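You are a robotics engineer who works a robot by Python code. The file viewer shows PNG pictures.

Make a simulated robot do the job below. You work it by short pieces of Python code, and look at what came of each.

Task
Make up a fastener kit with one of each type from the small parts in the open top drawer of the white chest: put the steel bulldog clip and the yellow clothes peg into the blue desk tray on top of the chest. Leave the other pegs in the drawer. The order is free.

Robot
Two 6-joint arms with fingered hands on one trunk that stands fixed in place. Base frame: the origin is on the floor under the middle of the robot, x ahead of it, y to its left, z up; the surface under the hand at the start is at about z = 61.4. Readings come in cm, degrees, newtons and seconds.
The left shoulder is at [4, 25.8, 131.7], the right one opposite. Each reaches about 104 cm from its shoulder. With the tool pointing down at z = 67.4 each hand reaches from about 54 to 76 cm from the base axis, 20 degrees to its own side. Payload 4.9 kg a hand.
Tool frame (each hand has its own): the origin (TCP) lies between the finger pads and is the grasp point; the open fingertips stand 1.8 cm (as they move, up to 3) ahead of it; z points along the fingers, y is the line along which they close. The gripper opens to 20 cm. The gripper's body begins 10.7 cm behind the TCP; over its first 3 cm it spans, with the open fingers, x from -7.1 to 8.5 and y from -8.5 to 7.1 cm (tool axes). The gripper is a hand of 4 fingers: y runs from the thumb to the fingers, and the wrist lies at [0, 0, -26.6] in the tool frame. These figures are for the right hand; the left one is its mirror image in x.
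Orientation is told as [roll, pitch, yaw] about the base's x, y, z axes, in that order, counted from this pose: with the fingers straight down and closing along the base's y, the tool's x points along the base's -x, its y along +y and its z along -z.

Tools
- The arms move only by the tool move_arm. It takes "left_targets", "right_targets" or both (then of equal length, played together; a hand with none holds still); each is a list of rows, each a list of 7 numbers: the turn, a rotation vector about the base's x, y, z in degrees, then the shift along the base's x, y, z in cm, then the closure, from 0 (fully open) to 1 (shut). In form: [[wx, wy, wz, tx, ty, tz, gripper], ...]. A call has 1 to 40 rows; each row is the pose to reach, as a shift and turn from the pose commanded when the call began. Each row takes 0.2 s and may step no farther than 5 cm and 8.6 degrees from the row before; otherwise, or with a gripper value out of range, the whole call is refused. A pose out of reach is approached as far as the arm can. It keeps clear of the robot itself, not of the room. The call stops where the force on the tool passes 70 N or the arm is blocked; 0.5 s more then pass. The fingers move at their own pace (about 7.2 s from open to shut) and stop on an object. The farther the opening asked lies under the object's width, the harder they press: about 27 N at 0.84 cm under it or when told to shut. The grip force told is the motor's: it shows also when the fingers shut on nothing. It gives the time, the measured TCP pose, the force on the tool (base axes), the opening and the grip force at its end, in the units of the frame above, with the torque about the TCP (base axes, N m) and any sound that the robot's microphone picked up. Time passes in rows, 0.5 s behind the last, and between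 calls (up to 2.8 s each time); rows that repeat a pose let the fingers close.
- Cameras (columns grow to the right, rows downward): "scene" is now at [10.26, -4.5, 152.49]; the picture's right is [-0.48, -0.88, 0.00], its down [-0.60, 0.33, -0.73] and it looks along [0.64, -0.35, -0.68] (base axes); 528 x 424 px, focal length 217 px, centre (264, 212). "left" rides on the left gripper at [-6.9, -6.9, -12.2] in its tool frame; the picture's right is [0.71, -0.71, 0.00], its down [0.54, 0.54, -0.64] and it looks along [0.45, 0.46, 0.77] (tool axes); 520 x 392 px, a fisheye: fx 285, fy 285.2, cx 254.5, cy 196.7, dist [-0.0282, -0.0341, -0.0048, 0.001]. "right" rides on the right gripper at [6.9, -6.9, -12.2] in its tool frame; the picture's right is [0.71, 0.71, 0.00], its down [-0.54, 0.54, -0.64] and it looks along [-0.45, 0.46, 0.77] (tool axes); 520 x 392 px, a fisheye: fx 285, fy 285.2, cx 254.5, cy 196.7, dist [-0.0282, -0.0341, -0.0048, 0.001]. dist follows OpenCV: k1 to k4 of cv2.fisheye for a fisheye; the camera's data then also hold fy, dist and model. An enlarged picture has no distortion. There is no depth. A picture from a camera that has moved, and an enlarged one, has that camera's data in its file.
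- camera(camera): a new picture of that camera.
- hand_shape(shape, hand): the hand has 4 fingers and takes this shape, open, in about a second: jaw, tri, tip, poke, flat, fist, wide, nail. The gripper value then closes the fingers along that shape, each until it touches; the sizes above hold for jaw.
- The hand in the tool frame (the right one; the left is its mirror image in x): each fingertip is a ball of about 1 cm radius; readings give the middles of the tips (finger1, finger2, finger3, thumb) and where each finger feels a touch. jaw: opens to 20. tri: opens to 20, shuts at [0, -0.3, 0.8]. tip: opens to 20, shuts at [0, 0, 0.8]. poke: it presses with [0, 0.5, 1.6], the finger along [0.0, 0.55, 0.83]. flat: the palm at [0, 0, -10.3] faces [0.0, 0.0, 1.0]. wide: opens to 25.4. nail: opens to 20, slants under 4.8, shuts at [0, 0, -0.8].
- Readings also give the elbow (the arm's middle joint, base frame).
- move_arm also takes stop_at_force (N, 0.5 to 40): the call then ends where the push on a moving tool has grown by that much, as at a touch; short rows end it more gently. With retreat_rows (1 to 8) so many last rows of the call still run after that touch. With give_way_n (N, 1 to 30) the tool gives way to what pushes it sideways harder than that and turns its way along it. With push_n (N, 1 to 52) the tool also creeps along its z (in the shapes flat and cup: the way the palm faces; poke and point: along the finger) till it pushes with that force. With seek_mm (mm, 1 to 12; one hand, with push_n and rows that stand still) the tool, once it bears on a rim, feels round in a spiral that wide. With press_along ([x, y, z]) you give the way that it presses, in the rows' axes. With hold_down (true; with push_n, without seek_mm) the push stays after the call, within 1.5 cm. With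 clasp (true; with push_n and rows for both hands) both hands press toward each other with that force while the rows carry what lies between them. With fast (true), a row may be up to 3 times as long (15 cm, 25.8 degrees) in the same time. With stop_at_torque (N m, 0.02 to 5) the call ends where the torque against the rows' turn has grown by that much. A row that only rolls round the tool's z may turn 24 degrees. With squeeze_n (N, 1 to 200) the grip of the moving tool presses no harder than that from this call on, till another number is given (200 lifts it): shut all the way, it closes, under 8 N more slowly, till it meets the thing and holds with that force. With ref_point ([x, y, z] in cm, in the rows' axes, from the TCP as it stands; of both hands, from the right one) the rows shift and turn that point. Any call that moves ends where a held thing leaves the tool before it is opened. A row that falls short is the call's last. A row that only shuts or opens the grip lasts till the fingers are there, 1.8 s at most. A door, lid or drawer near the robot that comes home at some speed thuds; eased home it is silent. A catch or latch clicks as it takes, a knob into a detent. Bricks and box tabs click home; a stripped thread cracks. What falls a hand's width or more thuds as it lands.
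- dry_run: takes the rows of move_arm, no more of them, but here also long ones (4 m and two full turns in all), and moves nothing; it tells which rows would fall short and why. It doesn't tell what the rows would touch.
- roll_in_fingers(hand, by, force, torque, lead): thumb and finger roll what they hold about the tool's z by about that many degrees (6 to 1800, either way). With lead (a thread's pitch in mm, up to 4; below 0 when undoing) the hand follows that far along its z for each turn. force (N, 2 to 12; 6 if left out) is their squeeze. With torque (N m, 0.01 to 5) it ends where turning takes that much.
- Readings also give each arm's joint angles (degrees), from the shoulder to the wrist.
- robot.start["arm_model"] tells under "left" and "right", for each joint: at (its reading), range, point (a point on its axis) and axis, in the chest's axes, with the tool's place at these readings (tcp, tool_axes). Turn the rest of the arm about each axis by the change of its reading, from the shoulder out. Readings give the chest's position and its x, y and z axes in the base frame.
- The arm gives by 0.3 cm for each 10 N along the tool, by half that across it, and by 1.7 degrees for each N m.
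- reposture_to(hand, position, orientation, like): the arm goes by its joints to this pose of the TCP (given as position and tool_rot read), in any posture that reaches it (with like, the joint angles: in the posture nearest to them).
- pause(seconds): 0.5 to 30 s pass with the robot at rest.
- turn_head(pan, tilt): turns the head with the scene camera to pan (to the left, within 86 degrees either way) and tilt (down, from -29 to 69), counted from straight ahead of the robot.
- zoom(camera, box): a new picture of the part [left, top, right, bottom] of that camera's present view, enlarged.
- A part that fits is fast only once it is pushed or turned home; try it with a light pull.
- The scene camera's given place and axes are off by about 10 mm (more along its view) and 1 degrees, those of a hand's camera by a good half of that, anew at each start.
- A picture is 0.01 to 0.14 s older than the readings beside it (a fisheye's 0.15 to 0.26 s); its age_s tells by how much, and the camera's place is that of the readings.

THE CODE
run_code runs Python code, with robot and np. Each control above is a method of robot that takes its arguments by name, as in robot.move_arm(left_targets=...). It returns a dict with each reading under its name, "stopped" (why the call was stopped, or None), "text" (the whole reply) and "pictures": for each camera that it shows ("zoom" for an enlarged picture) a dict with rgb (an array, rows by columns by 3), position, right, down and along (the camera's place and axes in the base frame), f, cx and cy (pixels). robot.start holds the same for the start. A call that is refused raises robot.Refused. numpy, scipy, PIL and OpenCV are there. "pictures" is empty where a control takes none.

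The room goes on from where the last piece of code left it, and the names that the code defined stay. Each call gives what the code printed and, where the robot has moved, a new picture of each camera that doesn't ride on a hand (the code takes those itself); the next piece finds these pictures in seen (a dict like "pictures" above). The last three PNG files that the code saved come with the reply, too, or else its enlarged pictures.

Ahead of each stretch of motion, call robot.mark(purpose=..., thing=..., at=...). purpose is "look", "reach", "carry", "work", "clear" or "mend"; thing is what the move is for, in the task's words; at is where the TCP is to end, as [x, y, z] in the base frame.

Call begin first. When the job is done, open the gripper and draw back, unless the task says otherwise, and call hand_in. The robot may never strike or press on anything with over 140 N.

Request:
begin()

```text
The code runs in /workdir/runs/start0.
clock: 0.0
left_position: [44.35, 40.53, 113.89]
left_tool_rot: [-0.2, -0.1, -0.1]
left_ft_force: [0.2, -0.4, -0.6]
left_torque: [-0.03, -0.02, 0.05]
left_finger_gap: 19.97
left_gripper_force: 0.0
left_shape: jaw
left_fingertips: [[-11.0, 0.06, 0.71], [0.0, 11.0, 0.81], [10.99, 0.0, 0.79], [0.02, -11.0, 0.78]]
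left_joint angles: [-6.4, 131.8, 0.0, 120.7, -76.6, 75.6, -86.2]
left_elbow: [10.08, 53.73, 155.95]
right_position: [48.64, -55.47, 113.73]
right_tool_rot: [0.0, 0.0, -28.8]
right_ft_force: [0.7, -0.7, -0.4]
right_torque: [0.01, -0.02, -0.01]
right_finger_gap: 19.97
right_gripper_force: 0.0
right_shape: jaw
right_fingertips: [[10.91, -0.02, 0.78], [0.04, 10.9, 0.84], [-10.92, -0.02, 0.77], [-0.01, -11.02, 0.75]]
right_joint angles: [-8.1, 116.7, 0.0, 100.7, -92.5, 92.2, 101.1]
right_elbow: [9.66, -59.09, 148.0]
chest position: [-0.1, 0.05, 131.74]
chest axes: [[1.0, 0.0, 0.0], [0.0, 1.0, 0.0], [0.0, 0.0, 1.0]]
head pan, tilt: [-28.6, 42.9]
at 0 s; pictures: scene
```

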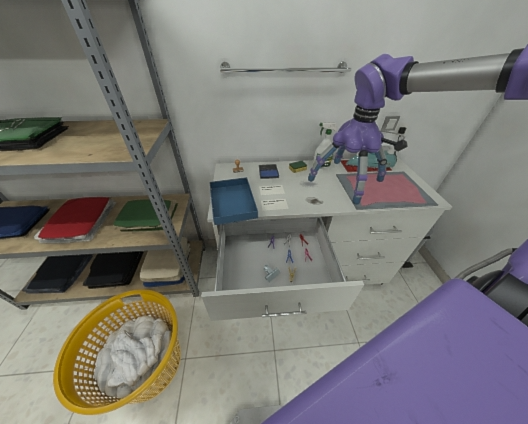

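```python
import json
print(robot.start.keys())
print(robot.start['arm_model'])
p=robot.start['pictures']['scene']
print({k:v for k,v in p.items() if k!='rgb'})
z1=robot.zoom(camera='scene',box=[190,140,380,330])
z2=robot.zoom(camera='scene',box=[245,220,335,292])
z3=robot.zoom(camera='scene',box=[200,150,300,230])
for z in (z1,z2,z3):
    print({k:v for k,v in z['pictures']['zoom'].items() if k!='rgb'}, z['pictures']['zoom']['rgb'].shape)
```

```text
dict_keys(['stopped', 'text', 'clock', 'left_position', 'left_tool_rot', 'left_ft_force', 'left_torque', 'left_finger_gap', 'left_gripper_force', 'left_shape', 'left_fingertips', 'left_joint angles', 'left_elbow', 'right_position', 'right_tool_rot', 'right_ft_force', 'right_torque', 'right_finger_gap', 'right_gripper_force', 'right_shape', 'right_fingertips', 'right_joint angles', 'right_elbow', 'chest position', 'chest axes', 'head pan, tilt', 'pictures', 'arm_model'])
{'left': {'at': [-6.43, 131.75, 0.0, 120.75, -76.6, 75.64, -86.17], 'range': [[-66.0, 170.0], [-23.0, 147.0], [0.0, 0.0], [2.0, 144.0], [-164.0, 164.0], [-164.0, 164.0], [-172.0, 172.0]], 'point': [[4.0, 18.16, 0.0], [4.0, 25.81, 0.0], [4.84, 34.16, 7.41], [10.04, 53.65, 24.33], [22.3, 50.89, 20.47], [44.37, 40.57, 8.71], [44.38, 40.57, 3.21]], 'axis': [[0.0, -1.0, 0.0], [0.9937, 0.0, -0.112], [0.0, 0.0, 0.0], [-0.0836, 0.6659, -0.7414], [-0.8159, 0.3814, 0.4346], [0.0571, 0.8645, 0.4994], [-0.0014, 0.001, 1.0]], 'slides': [False, False, False, False, False, False, False], 'tcp': [44.41, 40.55, -17.86], 'tool_axes': [[-1.0, 0.0, -0.0014], [0.0, 1.0, -0.001], [0.0014, -0.001, -1.0]]}, 'right': {'at': [-8.09, 116.72, 0.0, 100.72, -92.53, 92.22, 101.1], 'range': [[-66.0, 170.0], [-23.0, 147.0], [0.0, 0.0], [2.0, 144.0], [-164.0, 164.0], [-164.0, 164.0], [-172.0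, 172.0]], 'point': [[4.0, -18.17, 0.0], [4.0, -25.81, 0.0], [4.71, -35.81, 4.98], [9.61, -59.14, 16.15], [22.65, -59.9, 14.68], [48.64, -55.41, 8.7], [48.64, -55.41, 3.2]], 'axis': [[0.0, -1.0, 0.0], [-0.99, 0.0, 0.1408], [0.0, 0.0, 0.0], [0.1257, 0.4497, 0.8843], [0.961, 0.1662, -0.2212], [0.2627, 0.8251, -0.5001], [0.0, 0.0, -1.0]], 'slides': [False, False, False, False, False, False, False], 'tcp': [48.64, -55.4, -17.87], 'tool_axes': [[-0.8767, 0.4811, 0.0001], [0.4811, 0.8767, 0.0], [0.0, 0.0, -1.0]]}}
{'position': array([ 10.26,  -4.5 , 152.49]), 'right': array([-0.4784, -0.8782,  0.    ]), 'down': array([-0.5976,  0.3255, -0.7327]), 'along': array([ 0.6435, -0.3505, -0.6805]), 'f': 217.4, 'cx': 264.0, 'cy': 212.0, 'age_s': 0.034}
{'position': array([ 10.26,  -4.5 , 152.49]), 'right': array([-0.4784, -0.8782,  0.    ]), 'down': array([-0.5976,  0.3255, -0.7327]), 'along': array([ 0.6435, -0.3505, -0.6805]), 'f': 485.2, 'cx': 217.1, 'cy': 160.7, 'age_s': 0.034} (424, 528, 3)
{'position': array([ 10.26,  -4.5 , 152.49]), 'right': array([-0.4784, -0.8782,  0.    ]), 'down': array([-0.5976,  0.3255, -0.7327]), 'along': array([ 0.6435, -0.3505, -0.6805]), 'f': 1275.6, 'cx': 111.5, 'cy': -46.1, 'age_s': 0.034} (424, 528, 3)
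{'position': array([ 10.26,  -4.5 , 152.49]), 'right': array([-0.4784, -0.8782,  0.    ]), 'down': array([-0.5976,  0.3255, -0.7327]), 'along': array([ 0.6435, -0.3505, -0.6805]), 'f': 1148.0, 'cx': 337.9, 'cy': 328.2, 'age_s': 0.034} (424, 528, 3)
at 0 s; pictures: 002_zoom.png, 003_zoom.png, 004_zoom.png
```

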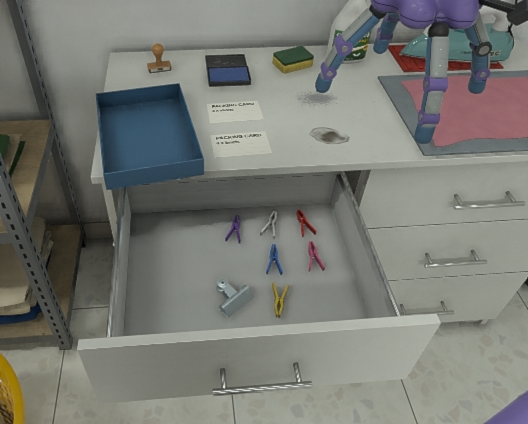

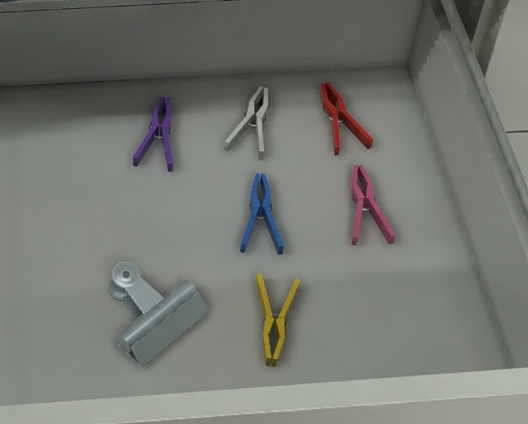

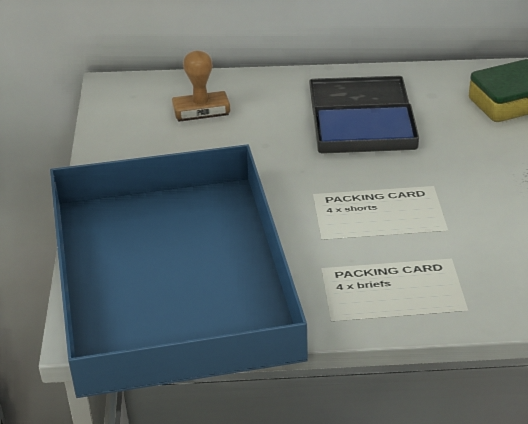

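```python
from PIL import Image
S0=robot.start['pictures']['scene']
Z1,Z2,Z3=[z['pictures']['zoom'] for z in (z1,z2,z3)]
r=robot.camera(camera='right'); R0=r['pictures']['right']
l=robot.camera(camera='left'); L0=l['pictures']['left']
for P in (R0,L0): print({k:v for k,v in P.items() if k!='rgb'})
Image.fromarray(R0['rgb']).resize((1040,784),Image.LANCZOS).save('r0.png')
Image.fromarray(L0['rgb']).resize((1040,784),Image.LANCZOS).save('l0.png')
```

```text
{'position': array([ 39.31, -58.04, 125.99]), 'right': array([-0.28 ,  0.96 ,  0.001]), 'down': array([0.7349, 0.2136, 0.6437]), 'along': array([ 0.6178,  0.181 , -0.7652]), 'f': 285.0, 'cx': 254.5, 'cy': 196.7, 'fy': 285.2, 'dist': array([-0.0282, -0.0341, -0.0048,  0.001 ]), 'model': 'fisheye', 'age_s': 0.208}
{'position': array([ 51.25,  33.57, 126.08]), 'right': array([-0.707 , -0.7072, -0.0012]), 'down': array([-0.5429,  0.5417,  0.6417]), 'along': array([-0.4532,  0.4544, -0.7669]), 'f': 285.0, 'cx': 254.5, 'cy': 196.7, 'fy': 285.2, 'dist': array([-0.0282, -0.0341, -0.0048,  0.001 ]), 'model': 'fisheye', 'age_s': 0.153}
at 0 s; pictures: r0.png, l0.png
```

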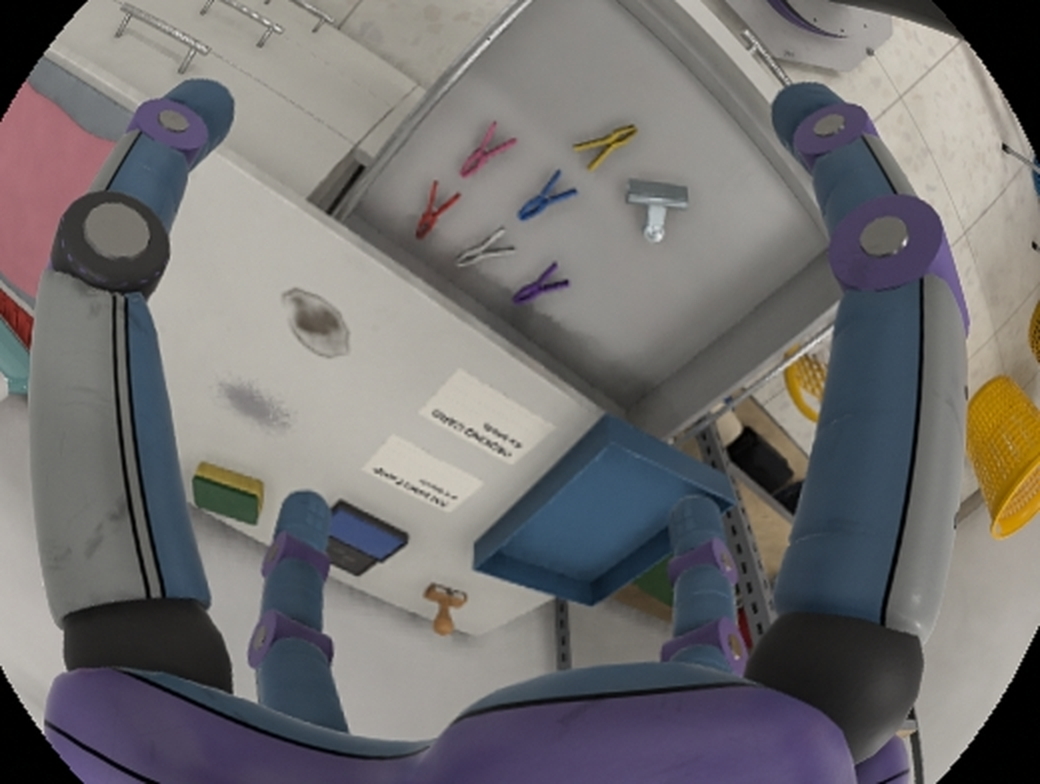

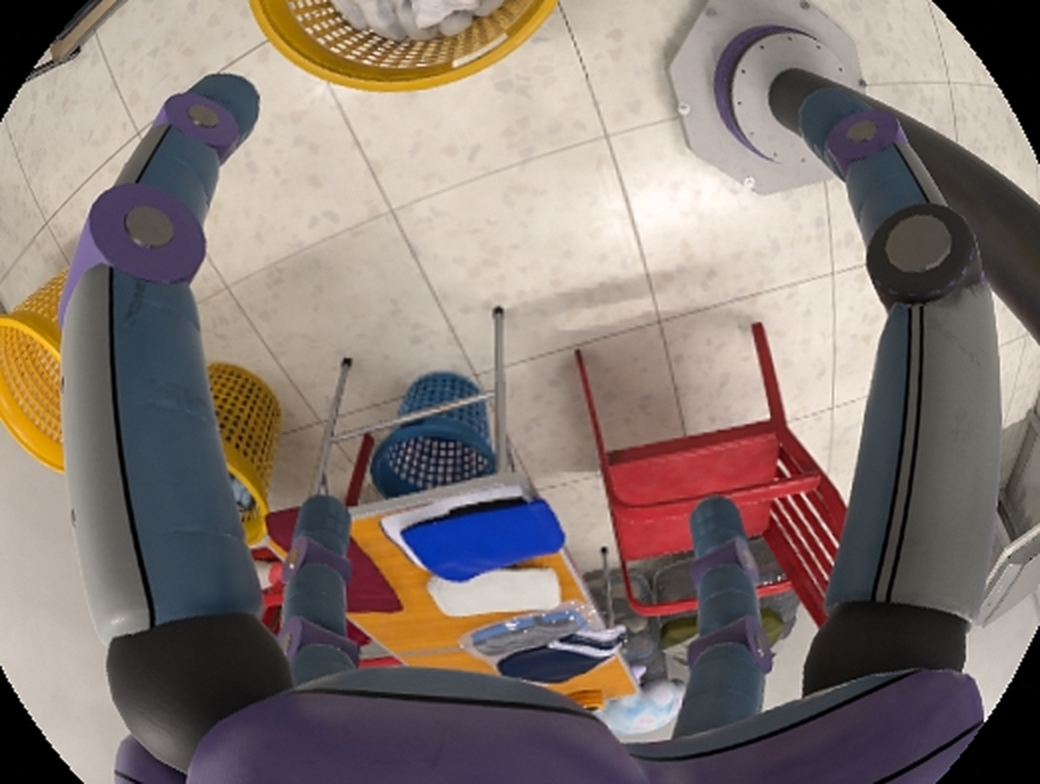

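```python
def zm(cam,box):
    return robot.zoom(camera=cam,box=box)['pictures']['zoom']
def meta(P): return {k:v for k,v in P.items() if k!='rgb'}
def show(P,name,s=2):
    im=Image.fromarray(P['rgb']); im.resize((int(im.width*s),int(im.height*s)),Image.LANCZOS).save(name)
RA=zm('right',[275,50,361,130])
RB=zm('right',[220,190,380,310])
SA=zm('scene',[255,255,305,290])
for P in (RA,RB,SA): print(meta(P),P['rgb'].shape)
show(RA,'ra.png');show(RB,'rb.png');show(SA,'sa.png')
```

```text
{'position': array([ 39.31, -58.04, 125.99]), 'right': array([-0.28 ,  0.96 ,  0.001]), 'down': array([0.7349, 0.2136, 0.6437]), 'along': array([ 0.6178,  0.181 , -0.7652]), 'f': 1394.6, 'cx': -101.2, 'cy': 853.2, 'age_s': 0.208} (520, 520, 3)
{'position': array([ 39.31, -58.04, 125.99]), 'right': array([-0.28 ,  0.96 ,  0.001]), 'down': array([0.7349, 0.2136, 0.6437]), 'along': array([ 0.6178,  0.181 , -0.7652]), 'f': 813.1, 'cx': 105.0, 'cy': 82.9, 'age_s': 0.208} (520, 520, 3)
{'position': array([ 10.26,  -4.5 , 152.49]), 'right': array([-0.4784, -0.8782,  0.    ]), 'down': array([-0.5976,  0.3255, -0.7327]), 'along': array([ 0.6435, -0.3505, -0.6805]), 'f': 2296.1, 'cx': 95.0, 'cy': -426.9, 'age_s': 0.034} (424, 528, 3)
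at 0 s; pictures: ra.png, rb.png, sa.png
```

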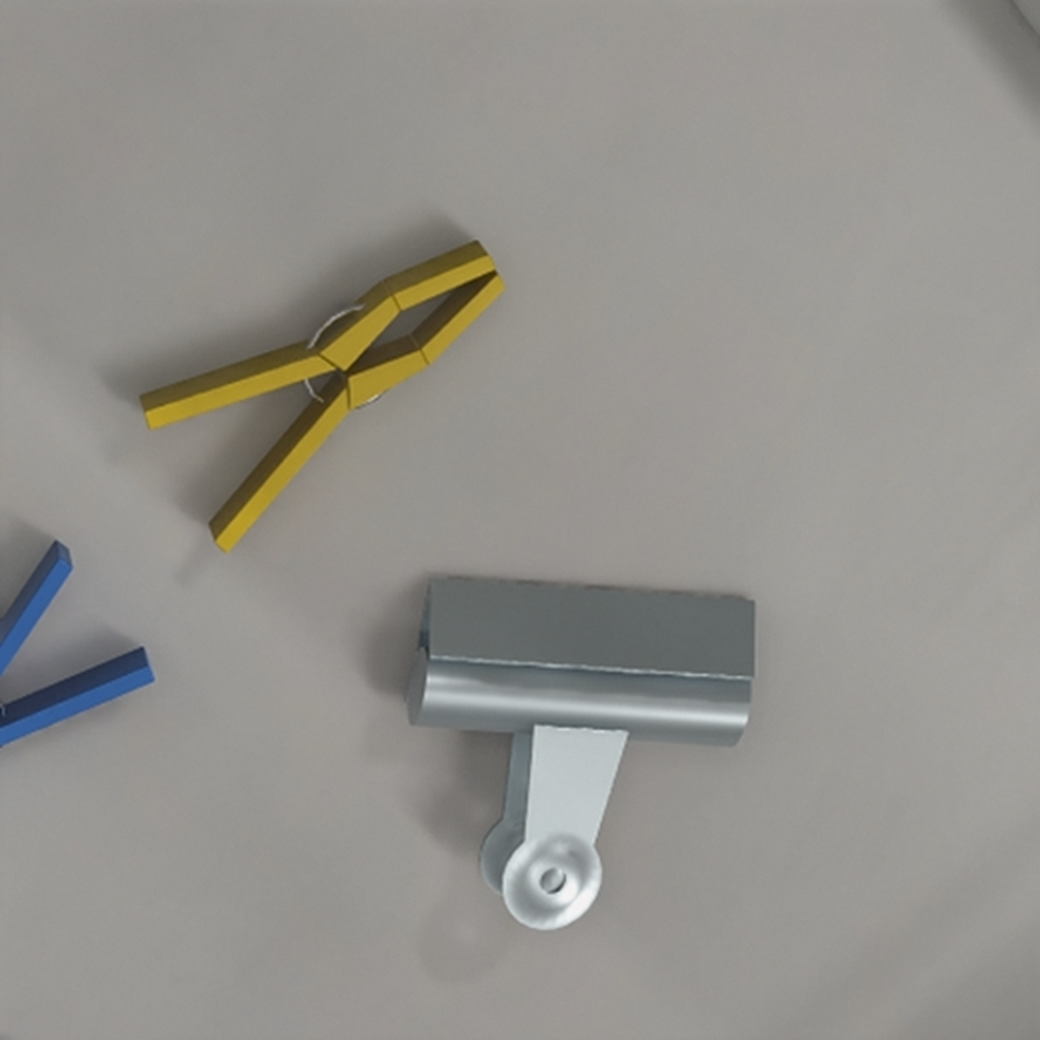

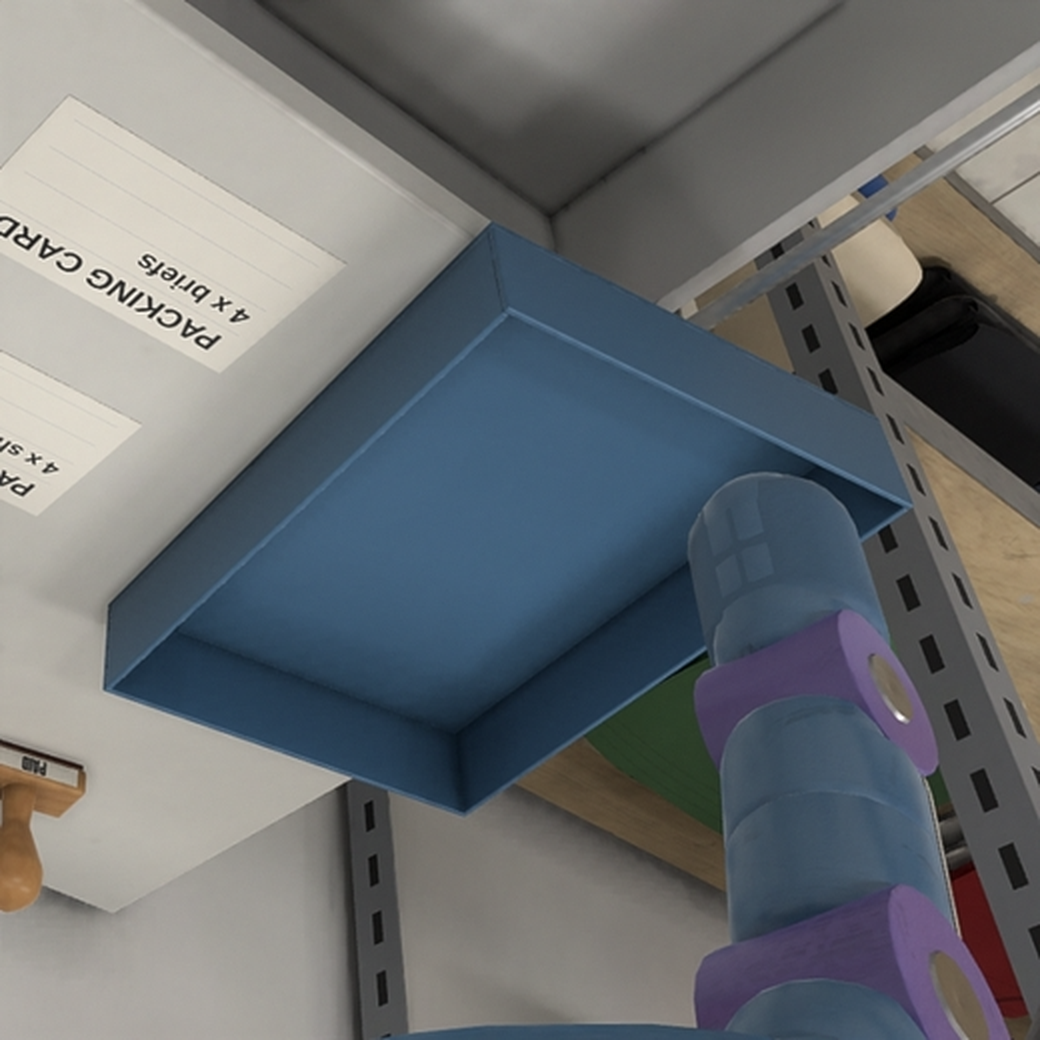

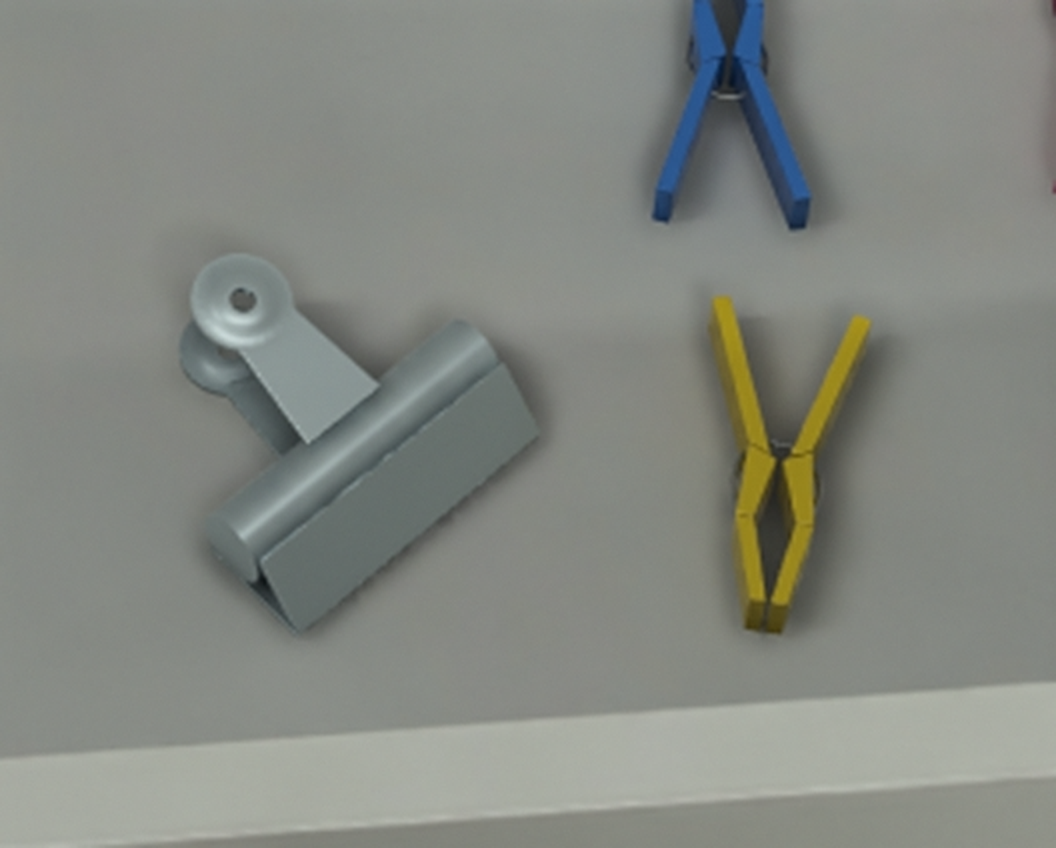

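```python
import cv2
np.set_printoptions(precision=2,suppress=True)
def ray(P,u,v,s=1):
    u=(u+0.5)/s-0.5 if s!=1 else u; v=(v+0.5)/s-0.5 if s!=1 else v
    if P.get('model')=='fisheye':
        K=np.array([[P['f'],0,P['cx']],[0,P['fy'],P['cy']],[0,0,1]])
        x,y=cv2.fisheye.undistortPoints(np.array([[[u,v]]],float),K,np.array(P['dist'],float))[0,0]
    else:
        x=(u-P['cx'])/P['f']; y=(v-P['cy'])/P['f']
    d=x*np.array(P['right'])+y*np.array(P['down'])+np.array(P['along'])
    return np.array(P['position'],float),d/np.linalg.norm(d)
def tri(*rays):
    A=np.zeros((3,3));b=np.zeros(3)
    for o,d in rays:
        M=np.eye(3)-np.outer(d,d);A+=M;b+=M@o
    p=np.linalg.solve(A,b)
    return p,[round(float(np.linalg.norm(np.cross(p-o,d))),2) for o,d in rays]
def onz(r,z):
    o,d=r;return o+d*(z-o[2])/d[2]
pairs={
'clip hole':((SA,243,299,2),(RA,553,880,2)),
'clip jaw L':((SA,299,630,2),(RA,755,601,2)),
'clip jaw R':((SA,539,431,2),(RA,431,579,2)),
'clip plate top L':((SA,261,560,2),(RA,753,677,2)),
'clip plate top R':((SA,502,362,2),(RA,430,656,2)),
'peg leg L':((SA,722,297,2),(RA,222,547,2)),
'peg leg R':((SA,862,318,2),(RA,149,420,2)),
'peg nose':((SA,768,601,2),(RA,497,271,2)),
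'peg pivot':((SA,780,457,2),(RA,344,373,2)),
'tray FR top':((Z3,306,323,1),(RB,508,312,2)),
'tray FL top':((Z3,70,359,1),(RB,910,508,2)),
'tray BL top':((Z3,51,169,1),(RB,464,813,2)),
'tray BR top':((Z3,248,145,1),(RB,105,689,2)),
'tray FR bot':((Z3,307,360,1),(RB,492,224,2)),
'card FL':((Z3,331,320,1),(RB,346,264,2)),
'card FR':((Z3,467,310,1),(RB,69,96,2)),
'card BL':((Z3,322,268,1),(RB,220,373,2)),
'top BL':((Z3,84,72,1),(RB,114,911,2)),
}
for k,(a,b) in pairs.items():
    print(k,*tri(ray(*a),ray(*b)))
RC=zm('right',[300,0,440,130])
RD=zm('right',[150,0,320,130])
SB=zm('scene',[195,205,370,325])
show(RC,'rc.png');show(RD,'rd.png');show(SB,'sb.png')
```

```text
clip hole [ 60.59 -33.27  63.31] [0.02, 0.02]
clip jaw L [ 53.96 -30.99  61.19] [0.02, 0.02]
clip jaw R [ 55.67 -38.21  61.  ] [0.06, 0.06]
clip plate top L [ 55.2  -30.72  62.43] [0.01, 0.01]
clip plate top R [ 56.9  -37.92  62.31] [0.06, 0.06]
peg leg L [ 56.06 -43.28  62.1 ] [0.07, 0.07]
peg leg R [ 54.05 -45.78  62.1 ] [0.09, 0.09]
peg nose [ 49.19 -39.9   62.24] [0.04, 0.04]
peg pivot [ 51.98 -42.13  62.15] [0.08, 0.08]
tray FR top [ 75.16 -36.73  85.87] [0.01, 0.01]
tray FL top [ 80.6  -17.51  85.98] [0.09, 0.09]
tray BL top [108.33 -24.92  85.41] [0.02, 0.02]
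tray BR top [102.99 -44.35  85.2 ] [0.02, 0.02]
tray FR bot [ 75.1  -36.73  81.42] [0.03, 0.03]
card FL [ 78.77 -41.14  81.24] [0.1, 0.1]
card FR [ 74.09 -53.01  81.02] [0.14, 0.14]
card BL [ 85.96 -43.99  81.11] [0.04, 0.04]
top BL [133.6  -36.49  80.27] [0.02, 0.02]
at 0 s; pictures: rc.png, rd.png, sb.png
```

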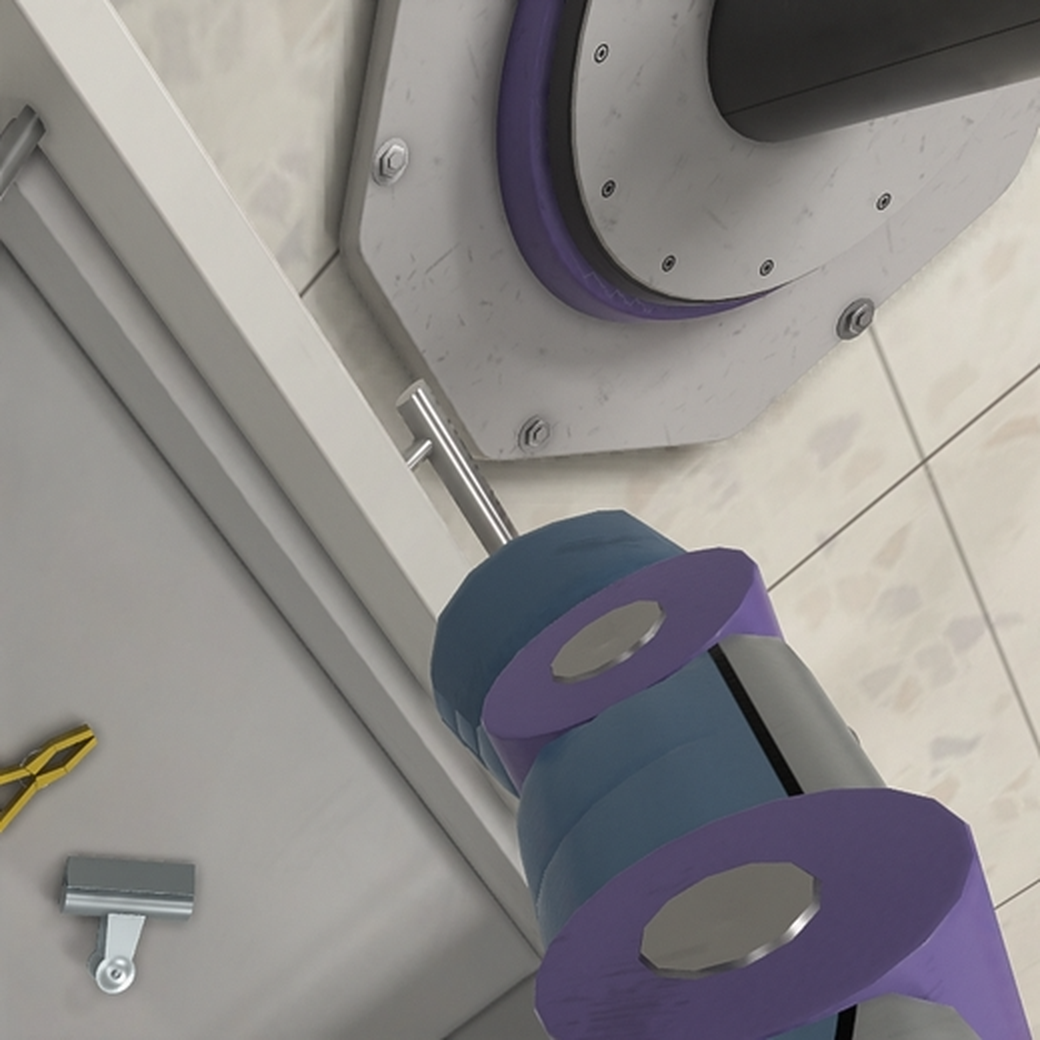

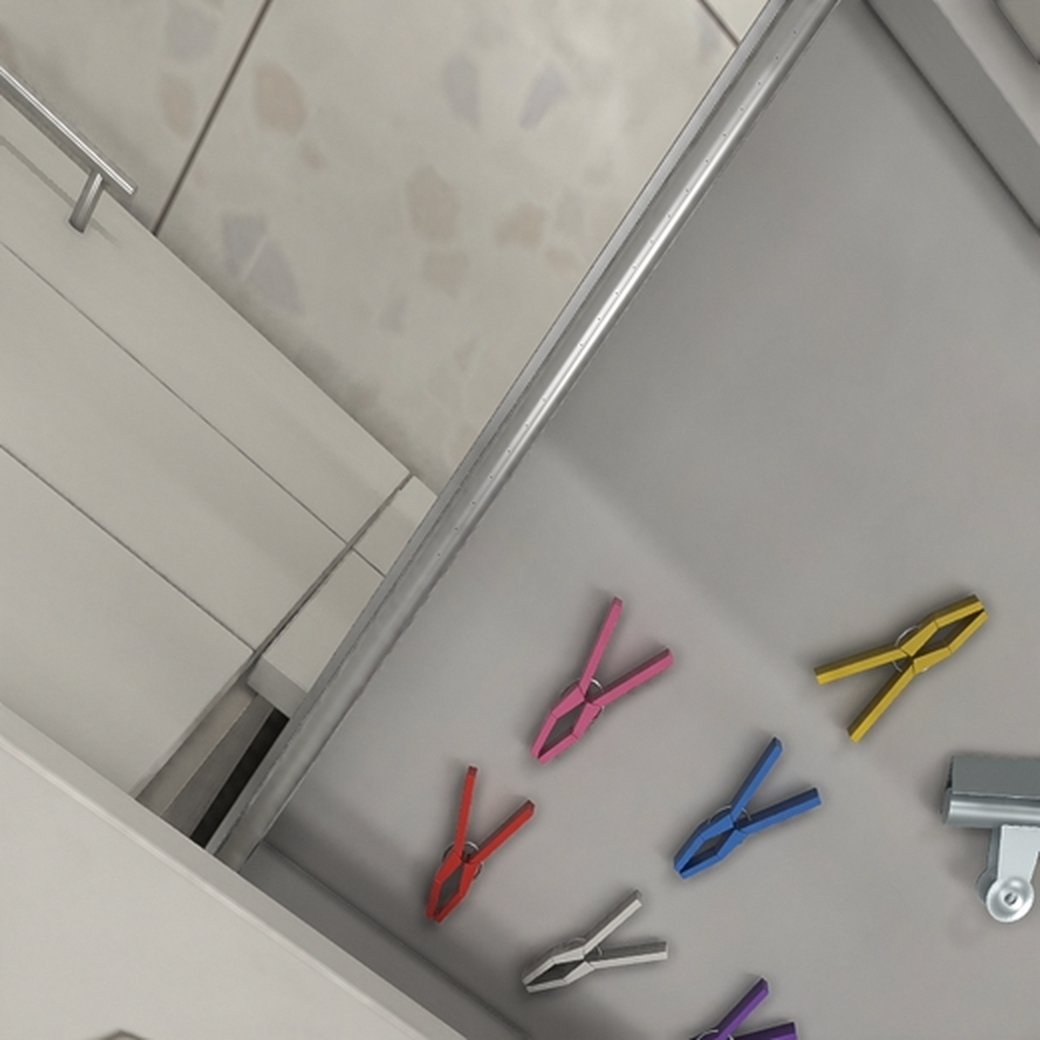

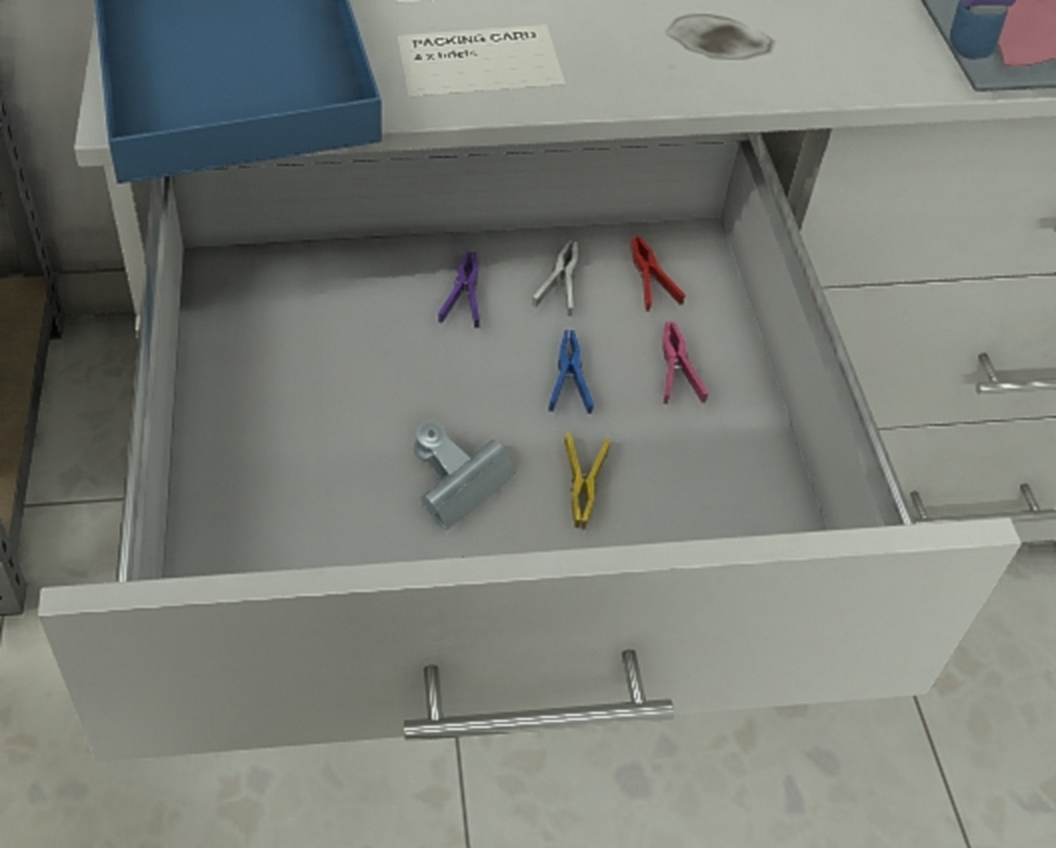

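```python
print('handle end',*tri(ray(SB,671,708,2),ray(RC,410,392,2)))
print('back L floor',*tri(ray(SB,185,248,2),ray(RB,552,218,2)))
print('back R floor',*tri(ray(SB,723,218,2),ray(RD,262,840,2)))
for z in (77,78,79,80):
    a=onz(ray(SB,41,590,2),z);b=onz(ray(SB,1010,518,2),z)
    c=onz(ray(RC,50,130,2),z);d=onz(ray(RC,430,615,2),z)
    n=np.array([-(b-a)[1],(b-a)[0],0]);n/=np.linalg.norm(n)
    print(z,a,b,c,d,n,(c-a)@n,(d-a)@n)
print('floor front edge',onz(ray(RC,0,240,2),61.3),onz(ray(RC,535,965,2),61.3))
print('top front edge',onz(ray(SB,382,140,2),81.3),onz(ray(SB,1050,108,2),81.3),onz(ray(SB,76,150,2),81.3))
import inspect
print([m for m in dir(robot) if not m.startswith('_')])
print(robot.start['text'])
```

```text
handle end [ 32.98 -35.03  68.75] [0.0, 0.0]
back L floor [ 90.47 -23.82  60.52] [0.04, 0.04]
back R floor [ 69.27 -69.52  60.79] [0.18, 0.18]
77 [54.65 -2.79 77.  ] [ 30.06 -57.93  77.  ] [ 31.63 -52.86  77.  ] [ 39.37 -33.56  77.  ] [ 0.91 -0.41  0.  ] -0.6248173525009825 -1.420741968802079
78 [54.06 -2.82 78.  ] [ 29.79 -57.22  78.  ] [ 31.79 -52.96  78.  ] [ 39.37 -34.06  78.  ] [ 0.91 -0.41  0.  ] 0.08919112886509592 -0.6904868122716588
79 [53.47 -2.84 79.  ] [ 29.53 -56.51  79.  ] [ 31.95 -53.07  79.  ] [ 39.37 -34.56  79.  ] [ 0.91 -0.41  0.  ] 0.8031996102311638 0.039768344258755896
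80 [52.89 -2.86 80.  ] [ 29.27 -55.8   80.  ] [ 32.1  -53.17  80.  ] [ 39.37 -35.05  80.  ] [ 0.91 -0.41  0.  ] 1.5172080915972403 0.7700235007891659
floor front edge [ 32.75 -51.92  61.3 ] [53.48 -7.91 61.3 ]
top front edge [ 75.34 -36.87  81.3 ] [ 53.16 -85.2   81.3 ] [ 85.62 -15.7   81.3 ]
['Refused', 'start']
clock: 0.0
left_position: [44.35, 40.53, 113.89]
left_tool_rot: [-0.2, -0.1, -0.1]
left_ft_force: [0.2, -0.4, -0.6]
left_torque: [-0.03, -0.02, 0.05]
left_finger_gap: 19.97
left_gripper_force: 0.0
left_shape: jaw
left_fingertips: [[-11.0, 0.06, 0.71], [0.0, 11.0, 0.81], [10.99, 0.0, 0.79], [0.02, -11.0, 0.78]]
left_joint angles: [-6.4, 131.8, 0.0, 120.7, -76.6, 75.6, -86.2]
left_elbow: [10.08, 53.73, 155.95]
right_position: [48.64, -55.47, 113.73]
right_tool_rot: [0.0, 0.0, -28.8]
right_ft_force: [0.7, -0.7, -0.4]
right_torque: [0.01, -0.02, -0.01]
right_finger_gap: 19.97
right_gripper_force: 0.0
right_shape: jaw
right_fingertips: [[10.91, -0.02, 0.78], [0.04, 10.9, 0.84], [-10.92, -0.02, 0.77], [-0.01, -11.02, 0.75]]
right_joint angles: [-8.1, 116.7, 0.0, 100.7, -92.5, 92.2, 101.1]
right_elbow: [9.66, -59.09, 148.0]
chest position: [-0.1, 0.05, 131.74]
chest axes: [[1.0, 0.0, 0.0], [0.0, 1.0, 0.0], [0.0, 0.0, 1.0]]
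head pan, tilt: [-28.6, 42.9]
at 0 s; pictures: none, as the robot has not moved
```

```python
robot.mark(purpose='reach',thing='steel bulldog clip',at=[56.7,-34.5,63.3])
r=robot.hand_shape(shape='nail',hand='right')
print(r['text'])
SH=zm('scene',[280,40,440,220]);show(SH,'sh.png')
R1=robot.camera(camera='right')['pictures']['right'];show(R1,'r1.png')
```

```text
clock: 0.9
left_position: [44.35, 40.53, 113.9]
left_tool_rot: [-0.2, -0.1, -0.1]
left_ft_force: [-0.4, 0.8, -0.1]
left_torque: [0.01, 0.0, 0.0]
left_finger_gap: 19.97
left_gripper_force: 0.1
left_shape: jaw
left_fingertips: [[-11.0, 0.06, 0.71], [0.0, 11.0, 0.81], [10.99, 0.0, 0.79], [0.02, -11.0, 0.78]]
left_joint angles: [-6.4, 131.8, 0.0, 120.7, -76.6, 75.6, -86.2]
left_elbow: [9.94, 53.74, 156.1]
right_position: [48.64, -55.47, 113.73]
right_tool_rot: [0.0, 0.0, -28.8]
right_ft_force: [-0.4, -0.4, 0.0]
right_torque: [-0.02, 0.01, 0.0]
right_finger_gap: 19.97
right_gripper_force: 0.1
right_shape: nail
right_fingertips: [[14.46, -0.04, -1.2], [0.04, 10.9, 0.84], [-14.36, -0.02, -1.21], [-0.01, -11.02, 0.75]]
right_joint angles: [-8.1, 116.7, 0.0, 100.7, -92.5, 92.2, 101.1]
right_elbow: [9.66, -59.09, 148.0]
chest position: [-0.1, 0.05, 131.74]
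chest axes: [[1.0, 0.0, 0.0], [0.0, 1.0, 0.0], [0.0, 0.0, 1.0]]
head pan, tilt: [-28.6, 42.9]
at 1 s; pictures: scene, sh.png, r1.png
```

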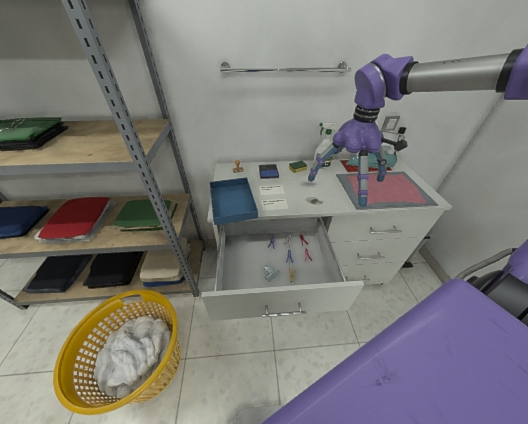

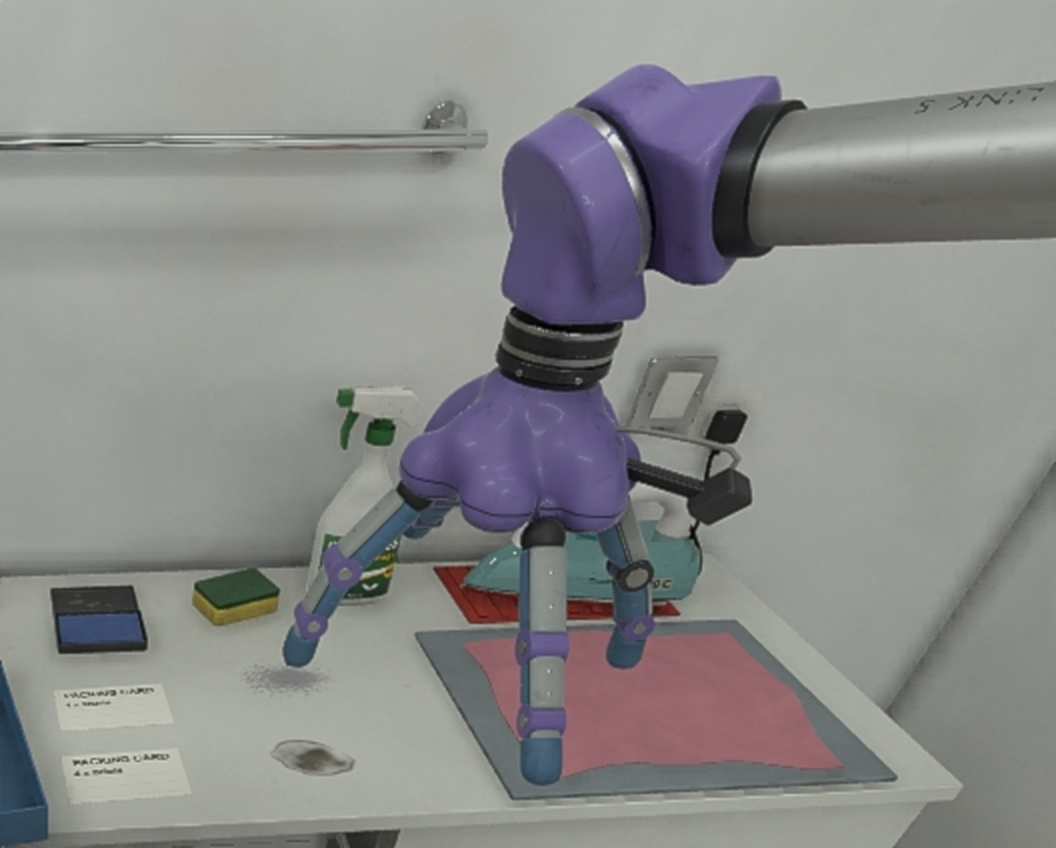

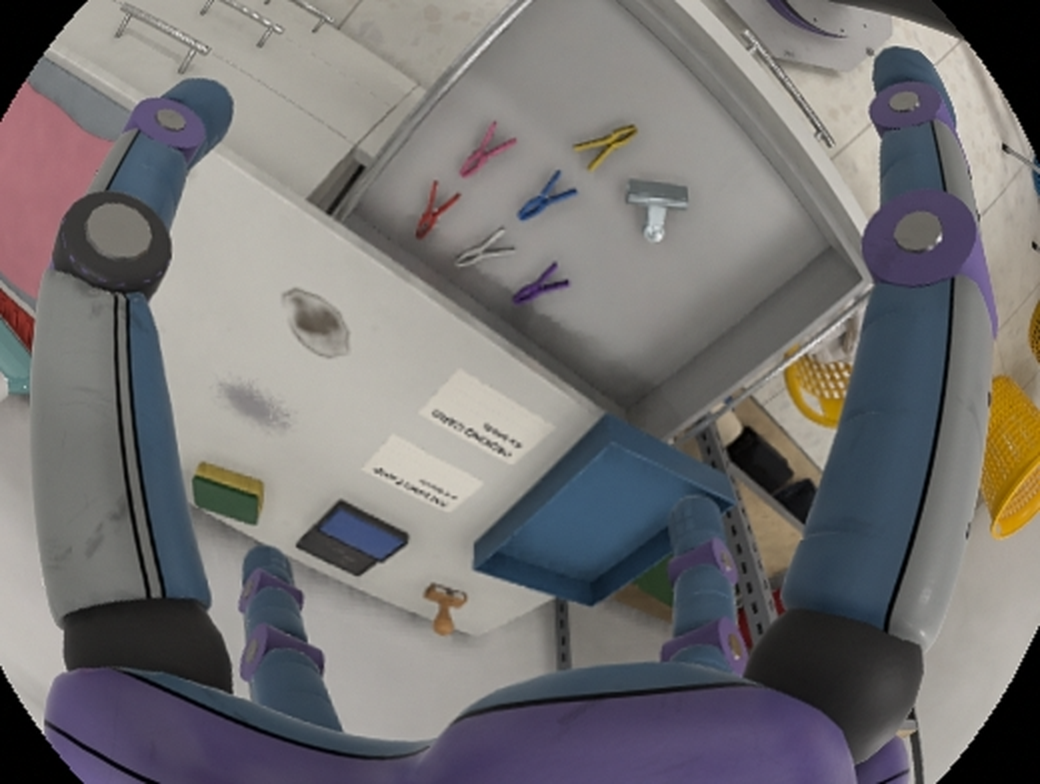

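```python
from scipy.spatial.transform import Rotation as Rot, Slerp
from PIL import ImageDraw
def proj(P,X):
    X=np.asarray(X,float); d=X-np.array(P['position'])
    x=d@np.array(P['right']);y=d@np.array(P['down']);z=d@np.array(P['along'])
    if P.get('model')=='fisheye':
        rr=np.hypot(x,y);th=np.arctan2(rr,z);k=P['dist']
        td=th*(1+k[0]*th**2+k[1]*th**4+k[2]*th**6+k[3]*th**8)
        return np.stack([P['cx']+P['f']*td*x/np.maximum(rr,1e-9),P['cy']+P['fy']*td*y/np.maximum(rr,1e-9)],-1)
    return np.stack([P['cx']+P['f']*x/z,P['cy']+P['f']*y/z],-1)
def ortho(P,z,c,half,N=900):
    # up = +x, left = +y
    g=(np.arange(N)-N/2)/N*2*half
    X=np.stack([c[0]-g[:,None]+0*g[None,:],c[1]-g[None,:]+0*g[:,None],np.full((N,N),z)],-1)
    uv=proj(P,X).astype(np.float32)
    im=Image.fromarray(cv2.remap(P['rgb'],uv[...,0],uv[...,1],cv2.INTER_CUBIC))
    f=lambda p:((c[1]-p[1])/(2*half)*N+N/2,(c[0]-p[0])/(2*half)*N+N/2)
    return im,f,N/(2*half)
RE=zm('right',[190,10,400,190])
im,f,s=ortho(RE,62.0,(56,-42),26)
d=ImageDraw.Draw(im)
def circ(d,f,s,p,r,col):
    u,v=f(p);d.ellipse([u-r*s,v-r*s,u+r*s,v+r*s],outline=col,width=2)
d.line([f((32.75,-51.92)),f((53.48,-7.91))],fill='red',width=2)
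d.line([f((85.62,-15.7)),f((53.16,-85.2))],fill='red',width=2)
d.line([f((75.1,-36.73)),f((80.6,-17.5))],fill='blue',width=2)
for c,yaw,r_,col in (((56.7,-34.2),13.3,5.7,'green'),((52.4,-42.4),-55,2.4,'orange')):
    a=np.radians(yaw);ex=np.array([np.cos(a),np.sin(a)]);ey=np.array([-np.sin(a),np.cos(a)])
    for sg in (1,-1):
        circ(d,f,s,c+sg*14.45*ex,1.1,col);circ(d,f,s,c+sg*r_*ey,1.0,col)
im.save('ortho.png')
# peg thickness
top=np.array([49.19,-39.9,62.24])
for h in (0.9,1.0,1.1,1.2,1.3): print(h,(proj(SA,top-[0,0,h])-proj(SA,top))*2)
R_0=np.diag([-1.,1,-1])
def rot(rpy): return Rot.from_euler('xyz',rpy,degrees=True)
def ori(yaw,tilt=0,tdir=0):
    a=np.radians(tdir); ax=np.array([np.sin(a),-np.cos(a),0])
    return Rot.from_rotvec(ax*np.radians(tilt))*Rot.from_euler('z',yaw,degrees=True)
cmdP=np.array(r['right_position'],float); cmdR=rot(r['right_tool_rot']); cmdG=0
def row(p,R,g): return [*np.degrees((R*cmdR.inv()).as_rotvec()),*(np.array(p)-cmdP),g]
for p,R in (((56.7,-34.2,64.2),ori(13.3)),((52,-42.1,61.6),ori(-55)),((85,-29,84.5),ori(-15,0,-3)),((85,-29,84.5),ori(-15,10,-3)),((85,-29,84.5),ori(-15,15,-3)),((85,-29,84.5),ori(-15,20,-3)),((85,-29,84.5),ori(-15,25,-3))):
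    print(p,R.apply([0,0,-1]),robot.dry_run(right_targets=[row(p,R,0.5)])['text'])
```

```text
0.9 [-3.56 21.48]
1.0 [-3.96 23.85]
1.1 [-4.35 26.22]
1.2 [-4.74 28.58]
1.3 [-5.13 30.94]
(56.7, -34.2, 64.2) [ 0.  0. -1.] right hand would fall short: row 1 (row 1: joint 2 at its end (1 is at the shoulder); short by 26.1 cm and 20.0 degrees; another posture of the arm reaches the last pose)
right fingertips at the last pose, as now bent (base frame): [[42.7, -37.5, 65.5], [54.2, -23.5, 63.5], [70.7, -30.8, 65.5], [59.2, -44.8, 63.5]]
(52, -42.1, 61.6) [ 0.  0. -1.] right hand would fall short: row 1 (row 1: joint 1, 2 at its end (1 is at the shoulder); short by 18.0 cm and 9.0 degrees; another posture of the arm reaches the last pose)
right fingertips at the last pose, as now bent (base frame): [[43.7, -30.2, 62.9], [60.9, -35.8, 60.9], [60.3, -53.8, 62.9], [43.0, -48.3, 60.9]]
(85, -29, 84.5) [ 0.  0. -1.] right hand would fall short: row 1 (row 1: joint 2 at its end (1 is at the shoulder); short by 38.6 cm and 10.0 degrees; no clear posture reaches the last pose from here)
right fingertips at the last pose, as now bent (base frame): [[71.1, -25.2, 85.8], [87.8, -18.4, 83.8], [98.9, -32.6, 85.8], [82.2, -39.6, 83.8]]
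(85, -29, 84.5) [ 0.17 -0.01 -0.98] right hand would fall short: row 1 (row 1: joint 2 at its end (1 is at the shoulder); short by 37.4 cm and 12.0 degrees; no clear posture reaches the last pose from here; it does with the tool turned by [15.0, -26.0, 3.0] degrees about the base axes)
right fingertips at the last pose, as now bent (base frame): [[71.1, -25.2, 83.3], [87.9, -18.4, 84.2], [98.5, -32.6, 88.2], [82.3, -39.6, 83.4]]
(85, -29, 84.5) [ 0.26 -0.01 -0.97] right hand would fall short: row 1 (row 1: joint 2 at its end (1 is at the shoulder); short by 36.7 cm and 14.0 degrees; another posture of the arm reaches the last pose)
right fingertips at the last pose, as now bent (base frame): [[71.3, -25.2, 82.1], [87.9, -18.4, 84.4], [98.1, -32.6, 89.4], [82.4, -39.6, 83.2]]
(85, -29, 84.5) [ 0.34 -0.02 -0.94] right hand would fall short: row 1 (row 1: joint 2 at its end (1 is at the shoulder); short by 36.2 cm and 16.0 degrees; another posture of the arm reaches the last pose)
right fingertips at the last pose, as now bent (base frame): [[71.5, -25.2, 80.9], [88.0, -18.4, 84.6], [97.7, -32.6, 90.5], [82.6, -39.6, 83.1]]
(85, -29, 84.5) [ 0.42 -0.02 -0.91] right hand would fall short: row 1 (row 1: joint 2 at its end (1 is at the shoulder); short by 35.4 cm and 19.0 degrees; another posture of the arm reaches the last pose)
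right fingertips at the last pose, as now bent (base frame): [[71.9, -25.3, 79.7], [87.9, -18.4, 84.8], [97.1, -32.6, 91.6], [82.7, -39.6, 82.9]]
at 1 s; pictures: scene, ortho.png
```

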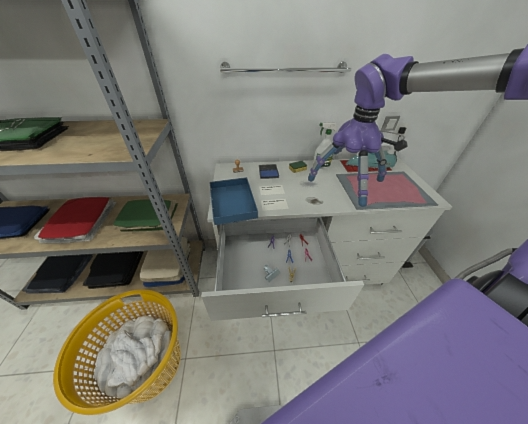

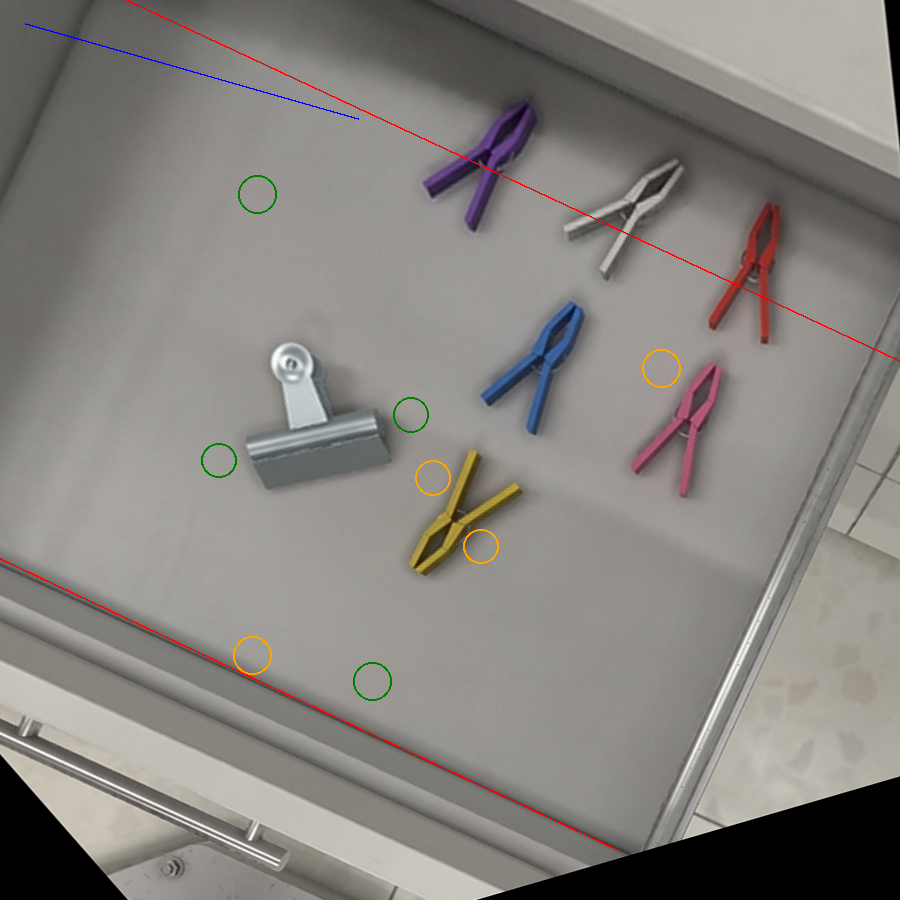

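```python
from scipy.optimize import least_squares
AM=robot.start['arm_model']['right']; CH=np.array([0,0,131.7])
lo=np.array(AM['range'])[:,0];hi=np.array(AM['range'])[:,1]
def fk(q):
    R=np.eye(3);t=np.zeros(3);pts=[]
    for i in range(7):
        p=np.array(AM['point'][i]);a=np.array(AM['axis'][i])
        pts.append(R@p+t+CH)
        if np.linalg.norm(a)>0:
            Ri=Rot.from_rotvec(a/np.linalg.norm(a)*np.radians(q[i]-AM['at'][i])).as_matrix()
            t=t+R@(p-Ri@p);R=R@Ri
    return R@np.array(AM['tcp'])+t+CH,R@np.array(AM['tool_axes']).T,np.array(pts)
idx=[0,1,3,4,5,6]
def ik(p,R,q0,bounded=True):
    Rt=R.as_matrix()@R_0
    def res(x):
        q=np.zeros(7);q[idx]=x;P,M,_=fk(q)
        return np.r_[P-p,20*Rot.from_matrix(M@Rt.T).as_rotvec()]
    x0=np.array(q0,float)[idx]
    s=least_squares(res,np.clip(x0,lo[idx]+.01,hi[idx]-.01),bounds=(lo[idx],hi[idx]),max_nfev=60) if bounded else least_squares(res,x0,max_nfev=60)
    q=np.zeros(7);q[idx]=s.x;return q,np.linalg.norm(s.fun)
rng=np.random.default_rng(0)
def allik(p,R,n=24):
    out=[]
    for _ in range(n):
        q,e=ik(np.array(p),R,rng.uniform(lo,hi))
        if e<0.05 and not any(np.abs(q-o).max()<2 for o in out): out.append(q)
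    return out
for nm,p,R in (('start',cmdP,cmdR),('above clip100',(55,-36,100),ori(13.3)),('above clip90',(56.7,-34.2,90),ori(13.3)),('clip',(56.7,-34.2,64.2),ori(13.3)),('peg',(52,-42.1,63.6),ori(-55)),('peg jaw',(52,-42.1,63.6),ori(6.7)),('tray',(85,-29,84.5),ori(0,18,-3))):
    print(nm)
    for q in allik(p,R): print('   ',q,'elbow',fk(q)[2][3])
```

```text
start
    [ -8.13 116.56   0.   100.68 -92.7   92.23 101.11] elbow [  9.61 -59.19 147.75]
    [ -8.13 116.55   0.   100.66 142.24 -92.22 -23.94] elbow [  9.61 -59.19 147.75]
above clip100
above clip90
clip
    [ 16.16   8.84   0.    69.   156.32 103.09  41.34] elbow [ 17.41 -31.54  97.2 ]
    [  16.16    8.85    0.     68.99   40.72 -103.07  -74.27] elbow [ 17.41 -31.55  97.2 ]
peg
    [   9.35   18.48    0.     73.99   49.75 -101.4    -8.6 ] elbow [ 12.99 -37.64  97.31]
peg jaw
    [   9.37   18.48    0.     73.97   49.74 -101.4   -70.31] elbow [ 13.   -37.64  97.31]
tray
    [ 57.42   2.17   0.    30.63  24.68 -83.05 -67.9 ] elbow [ 37.19 -27.22 114.38]
    [ 57.42   2.16   0.    30.63 156.9   83.06  64.32] elbow [ 37.19 -27.22 114.38]
at 1 s; pictures: none, as the robot has not moved
```

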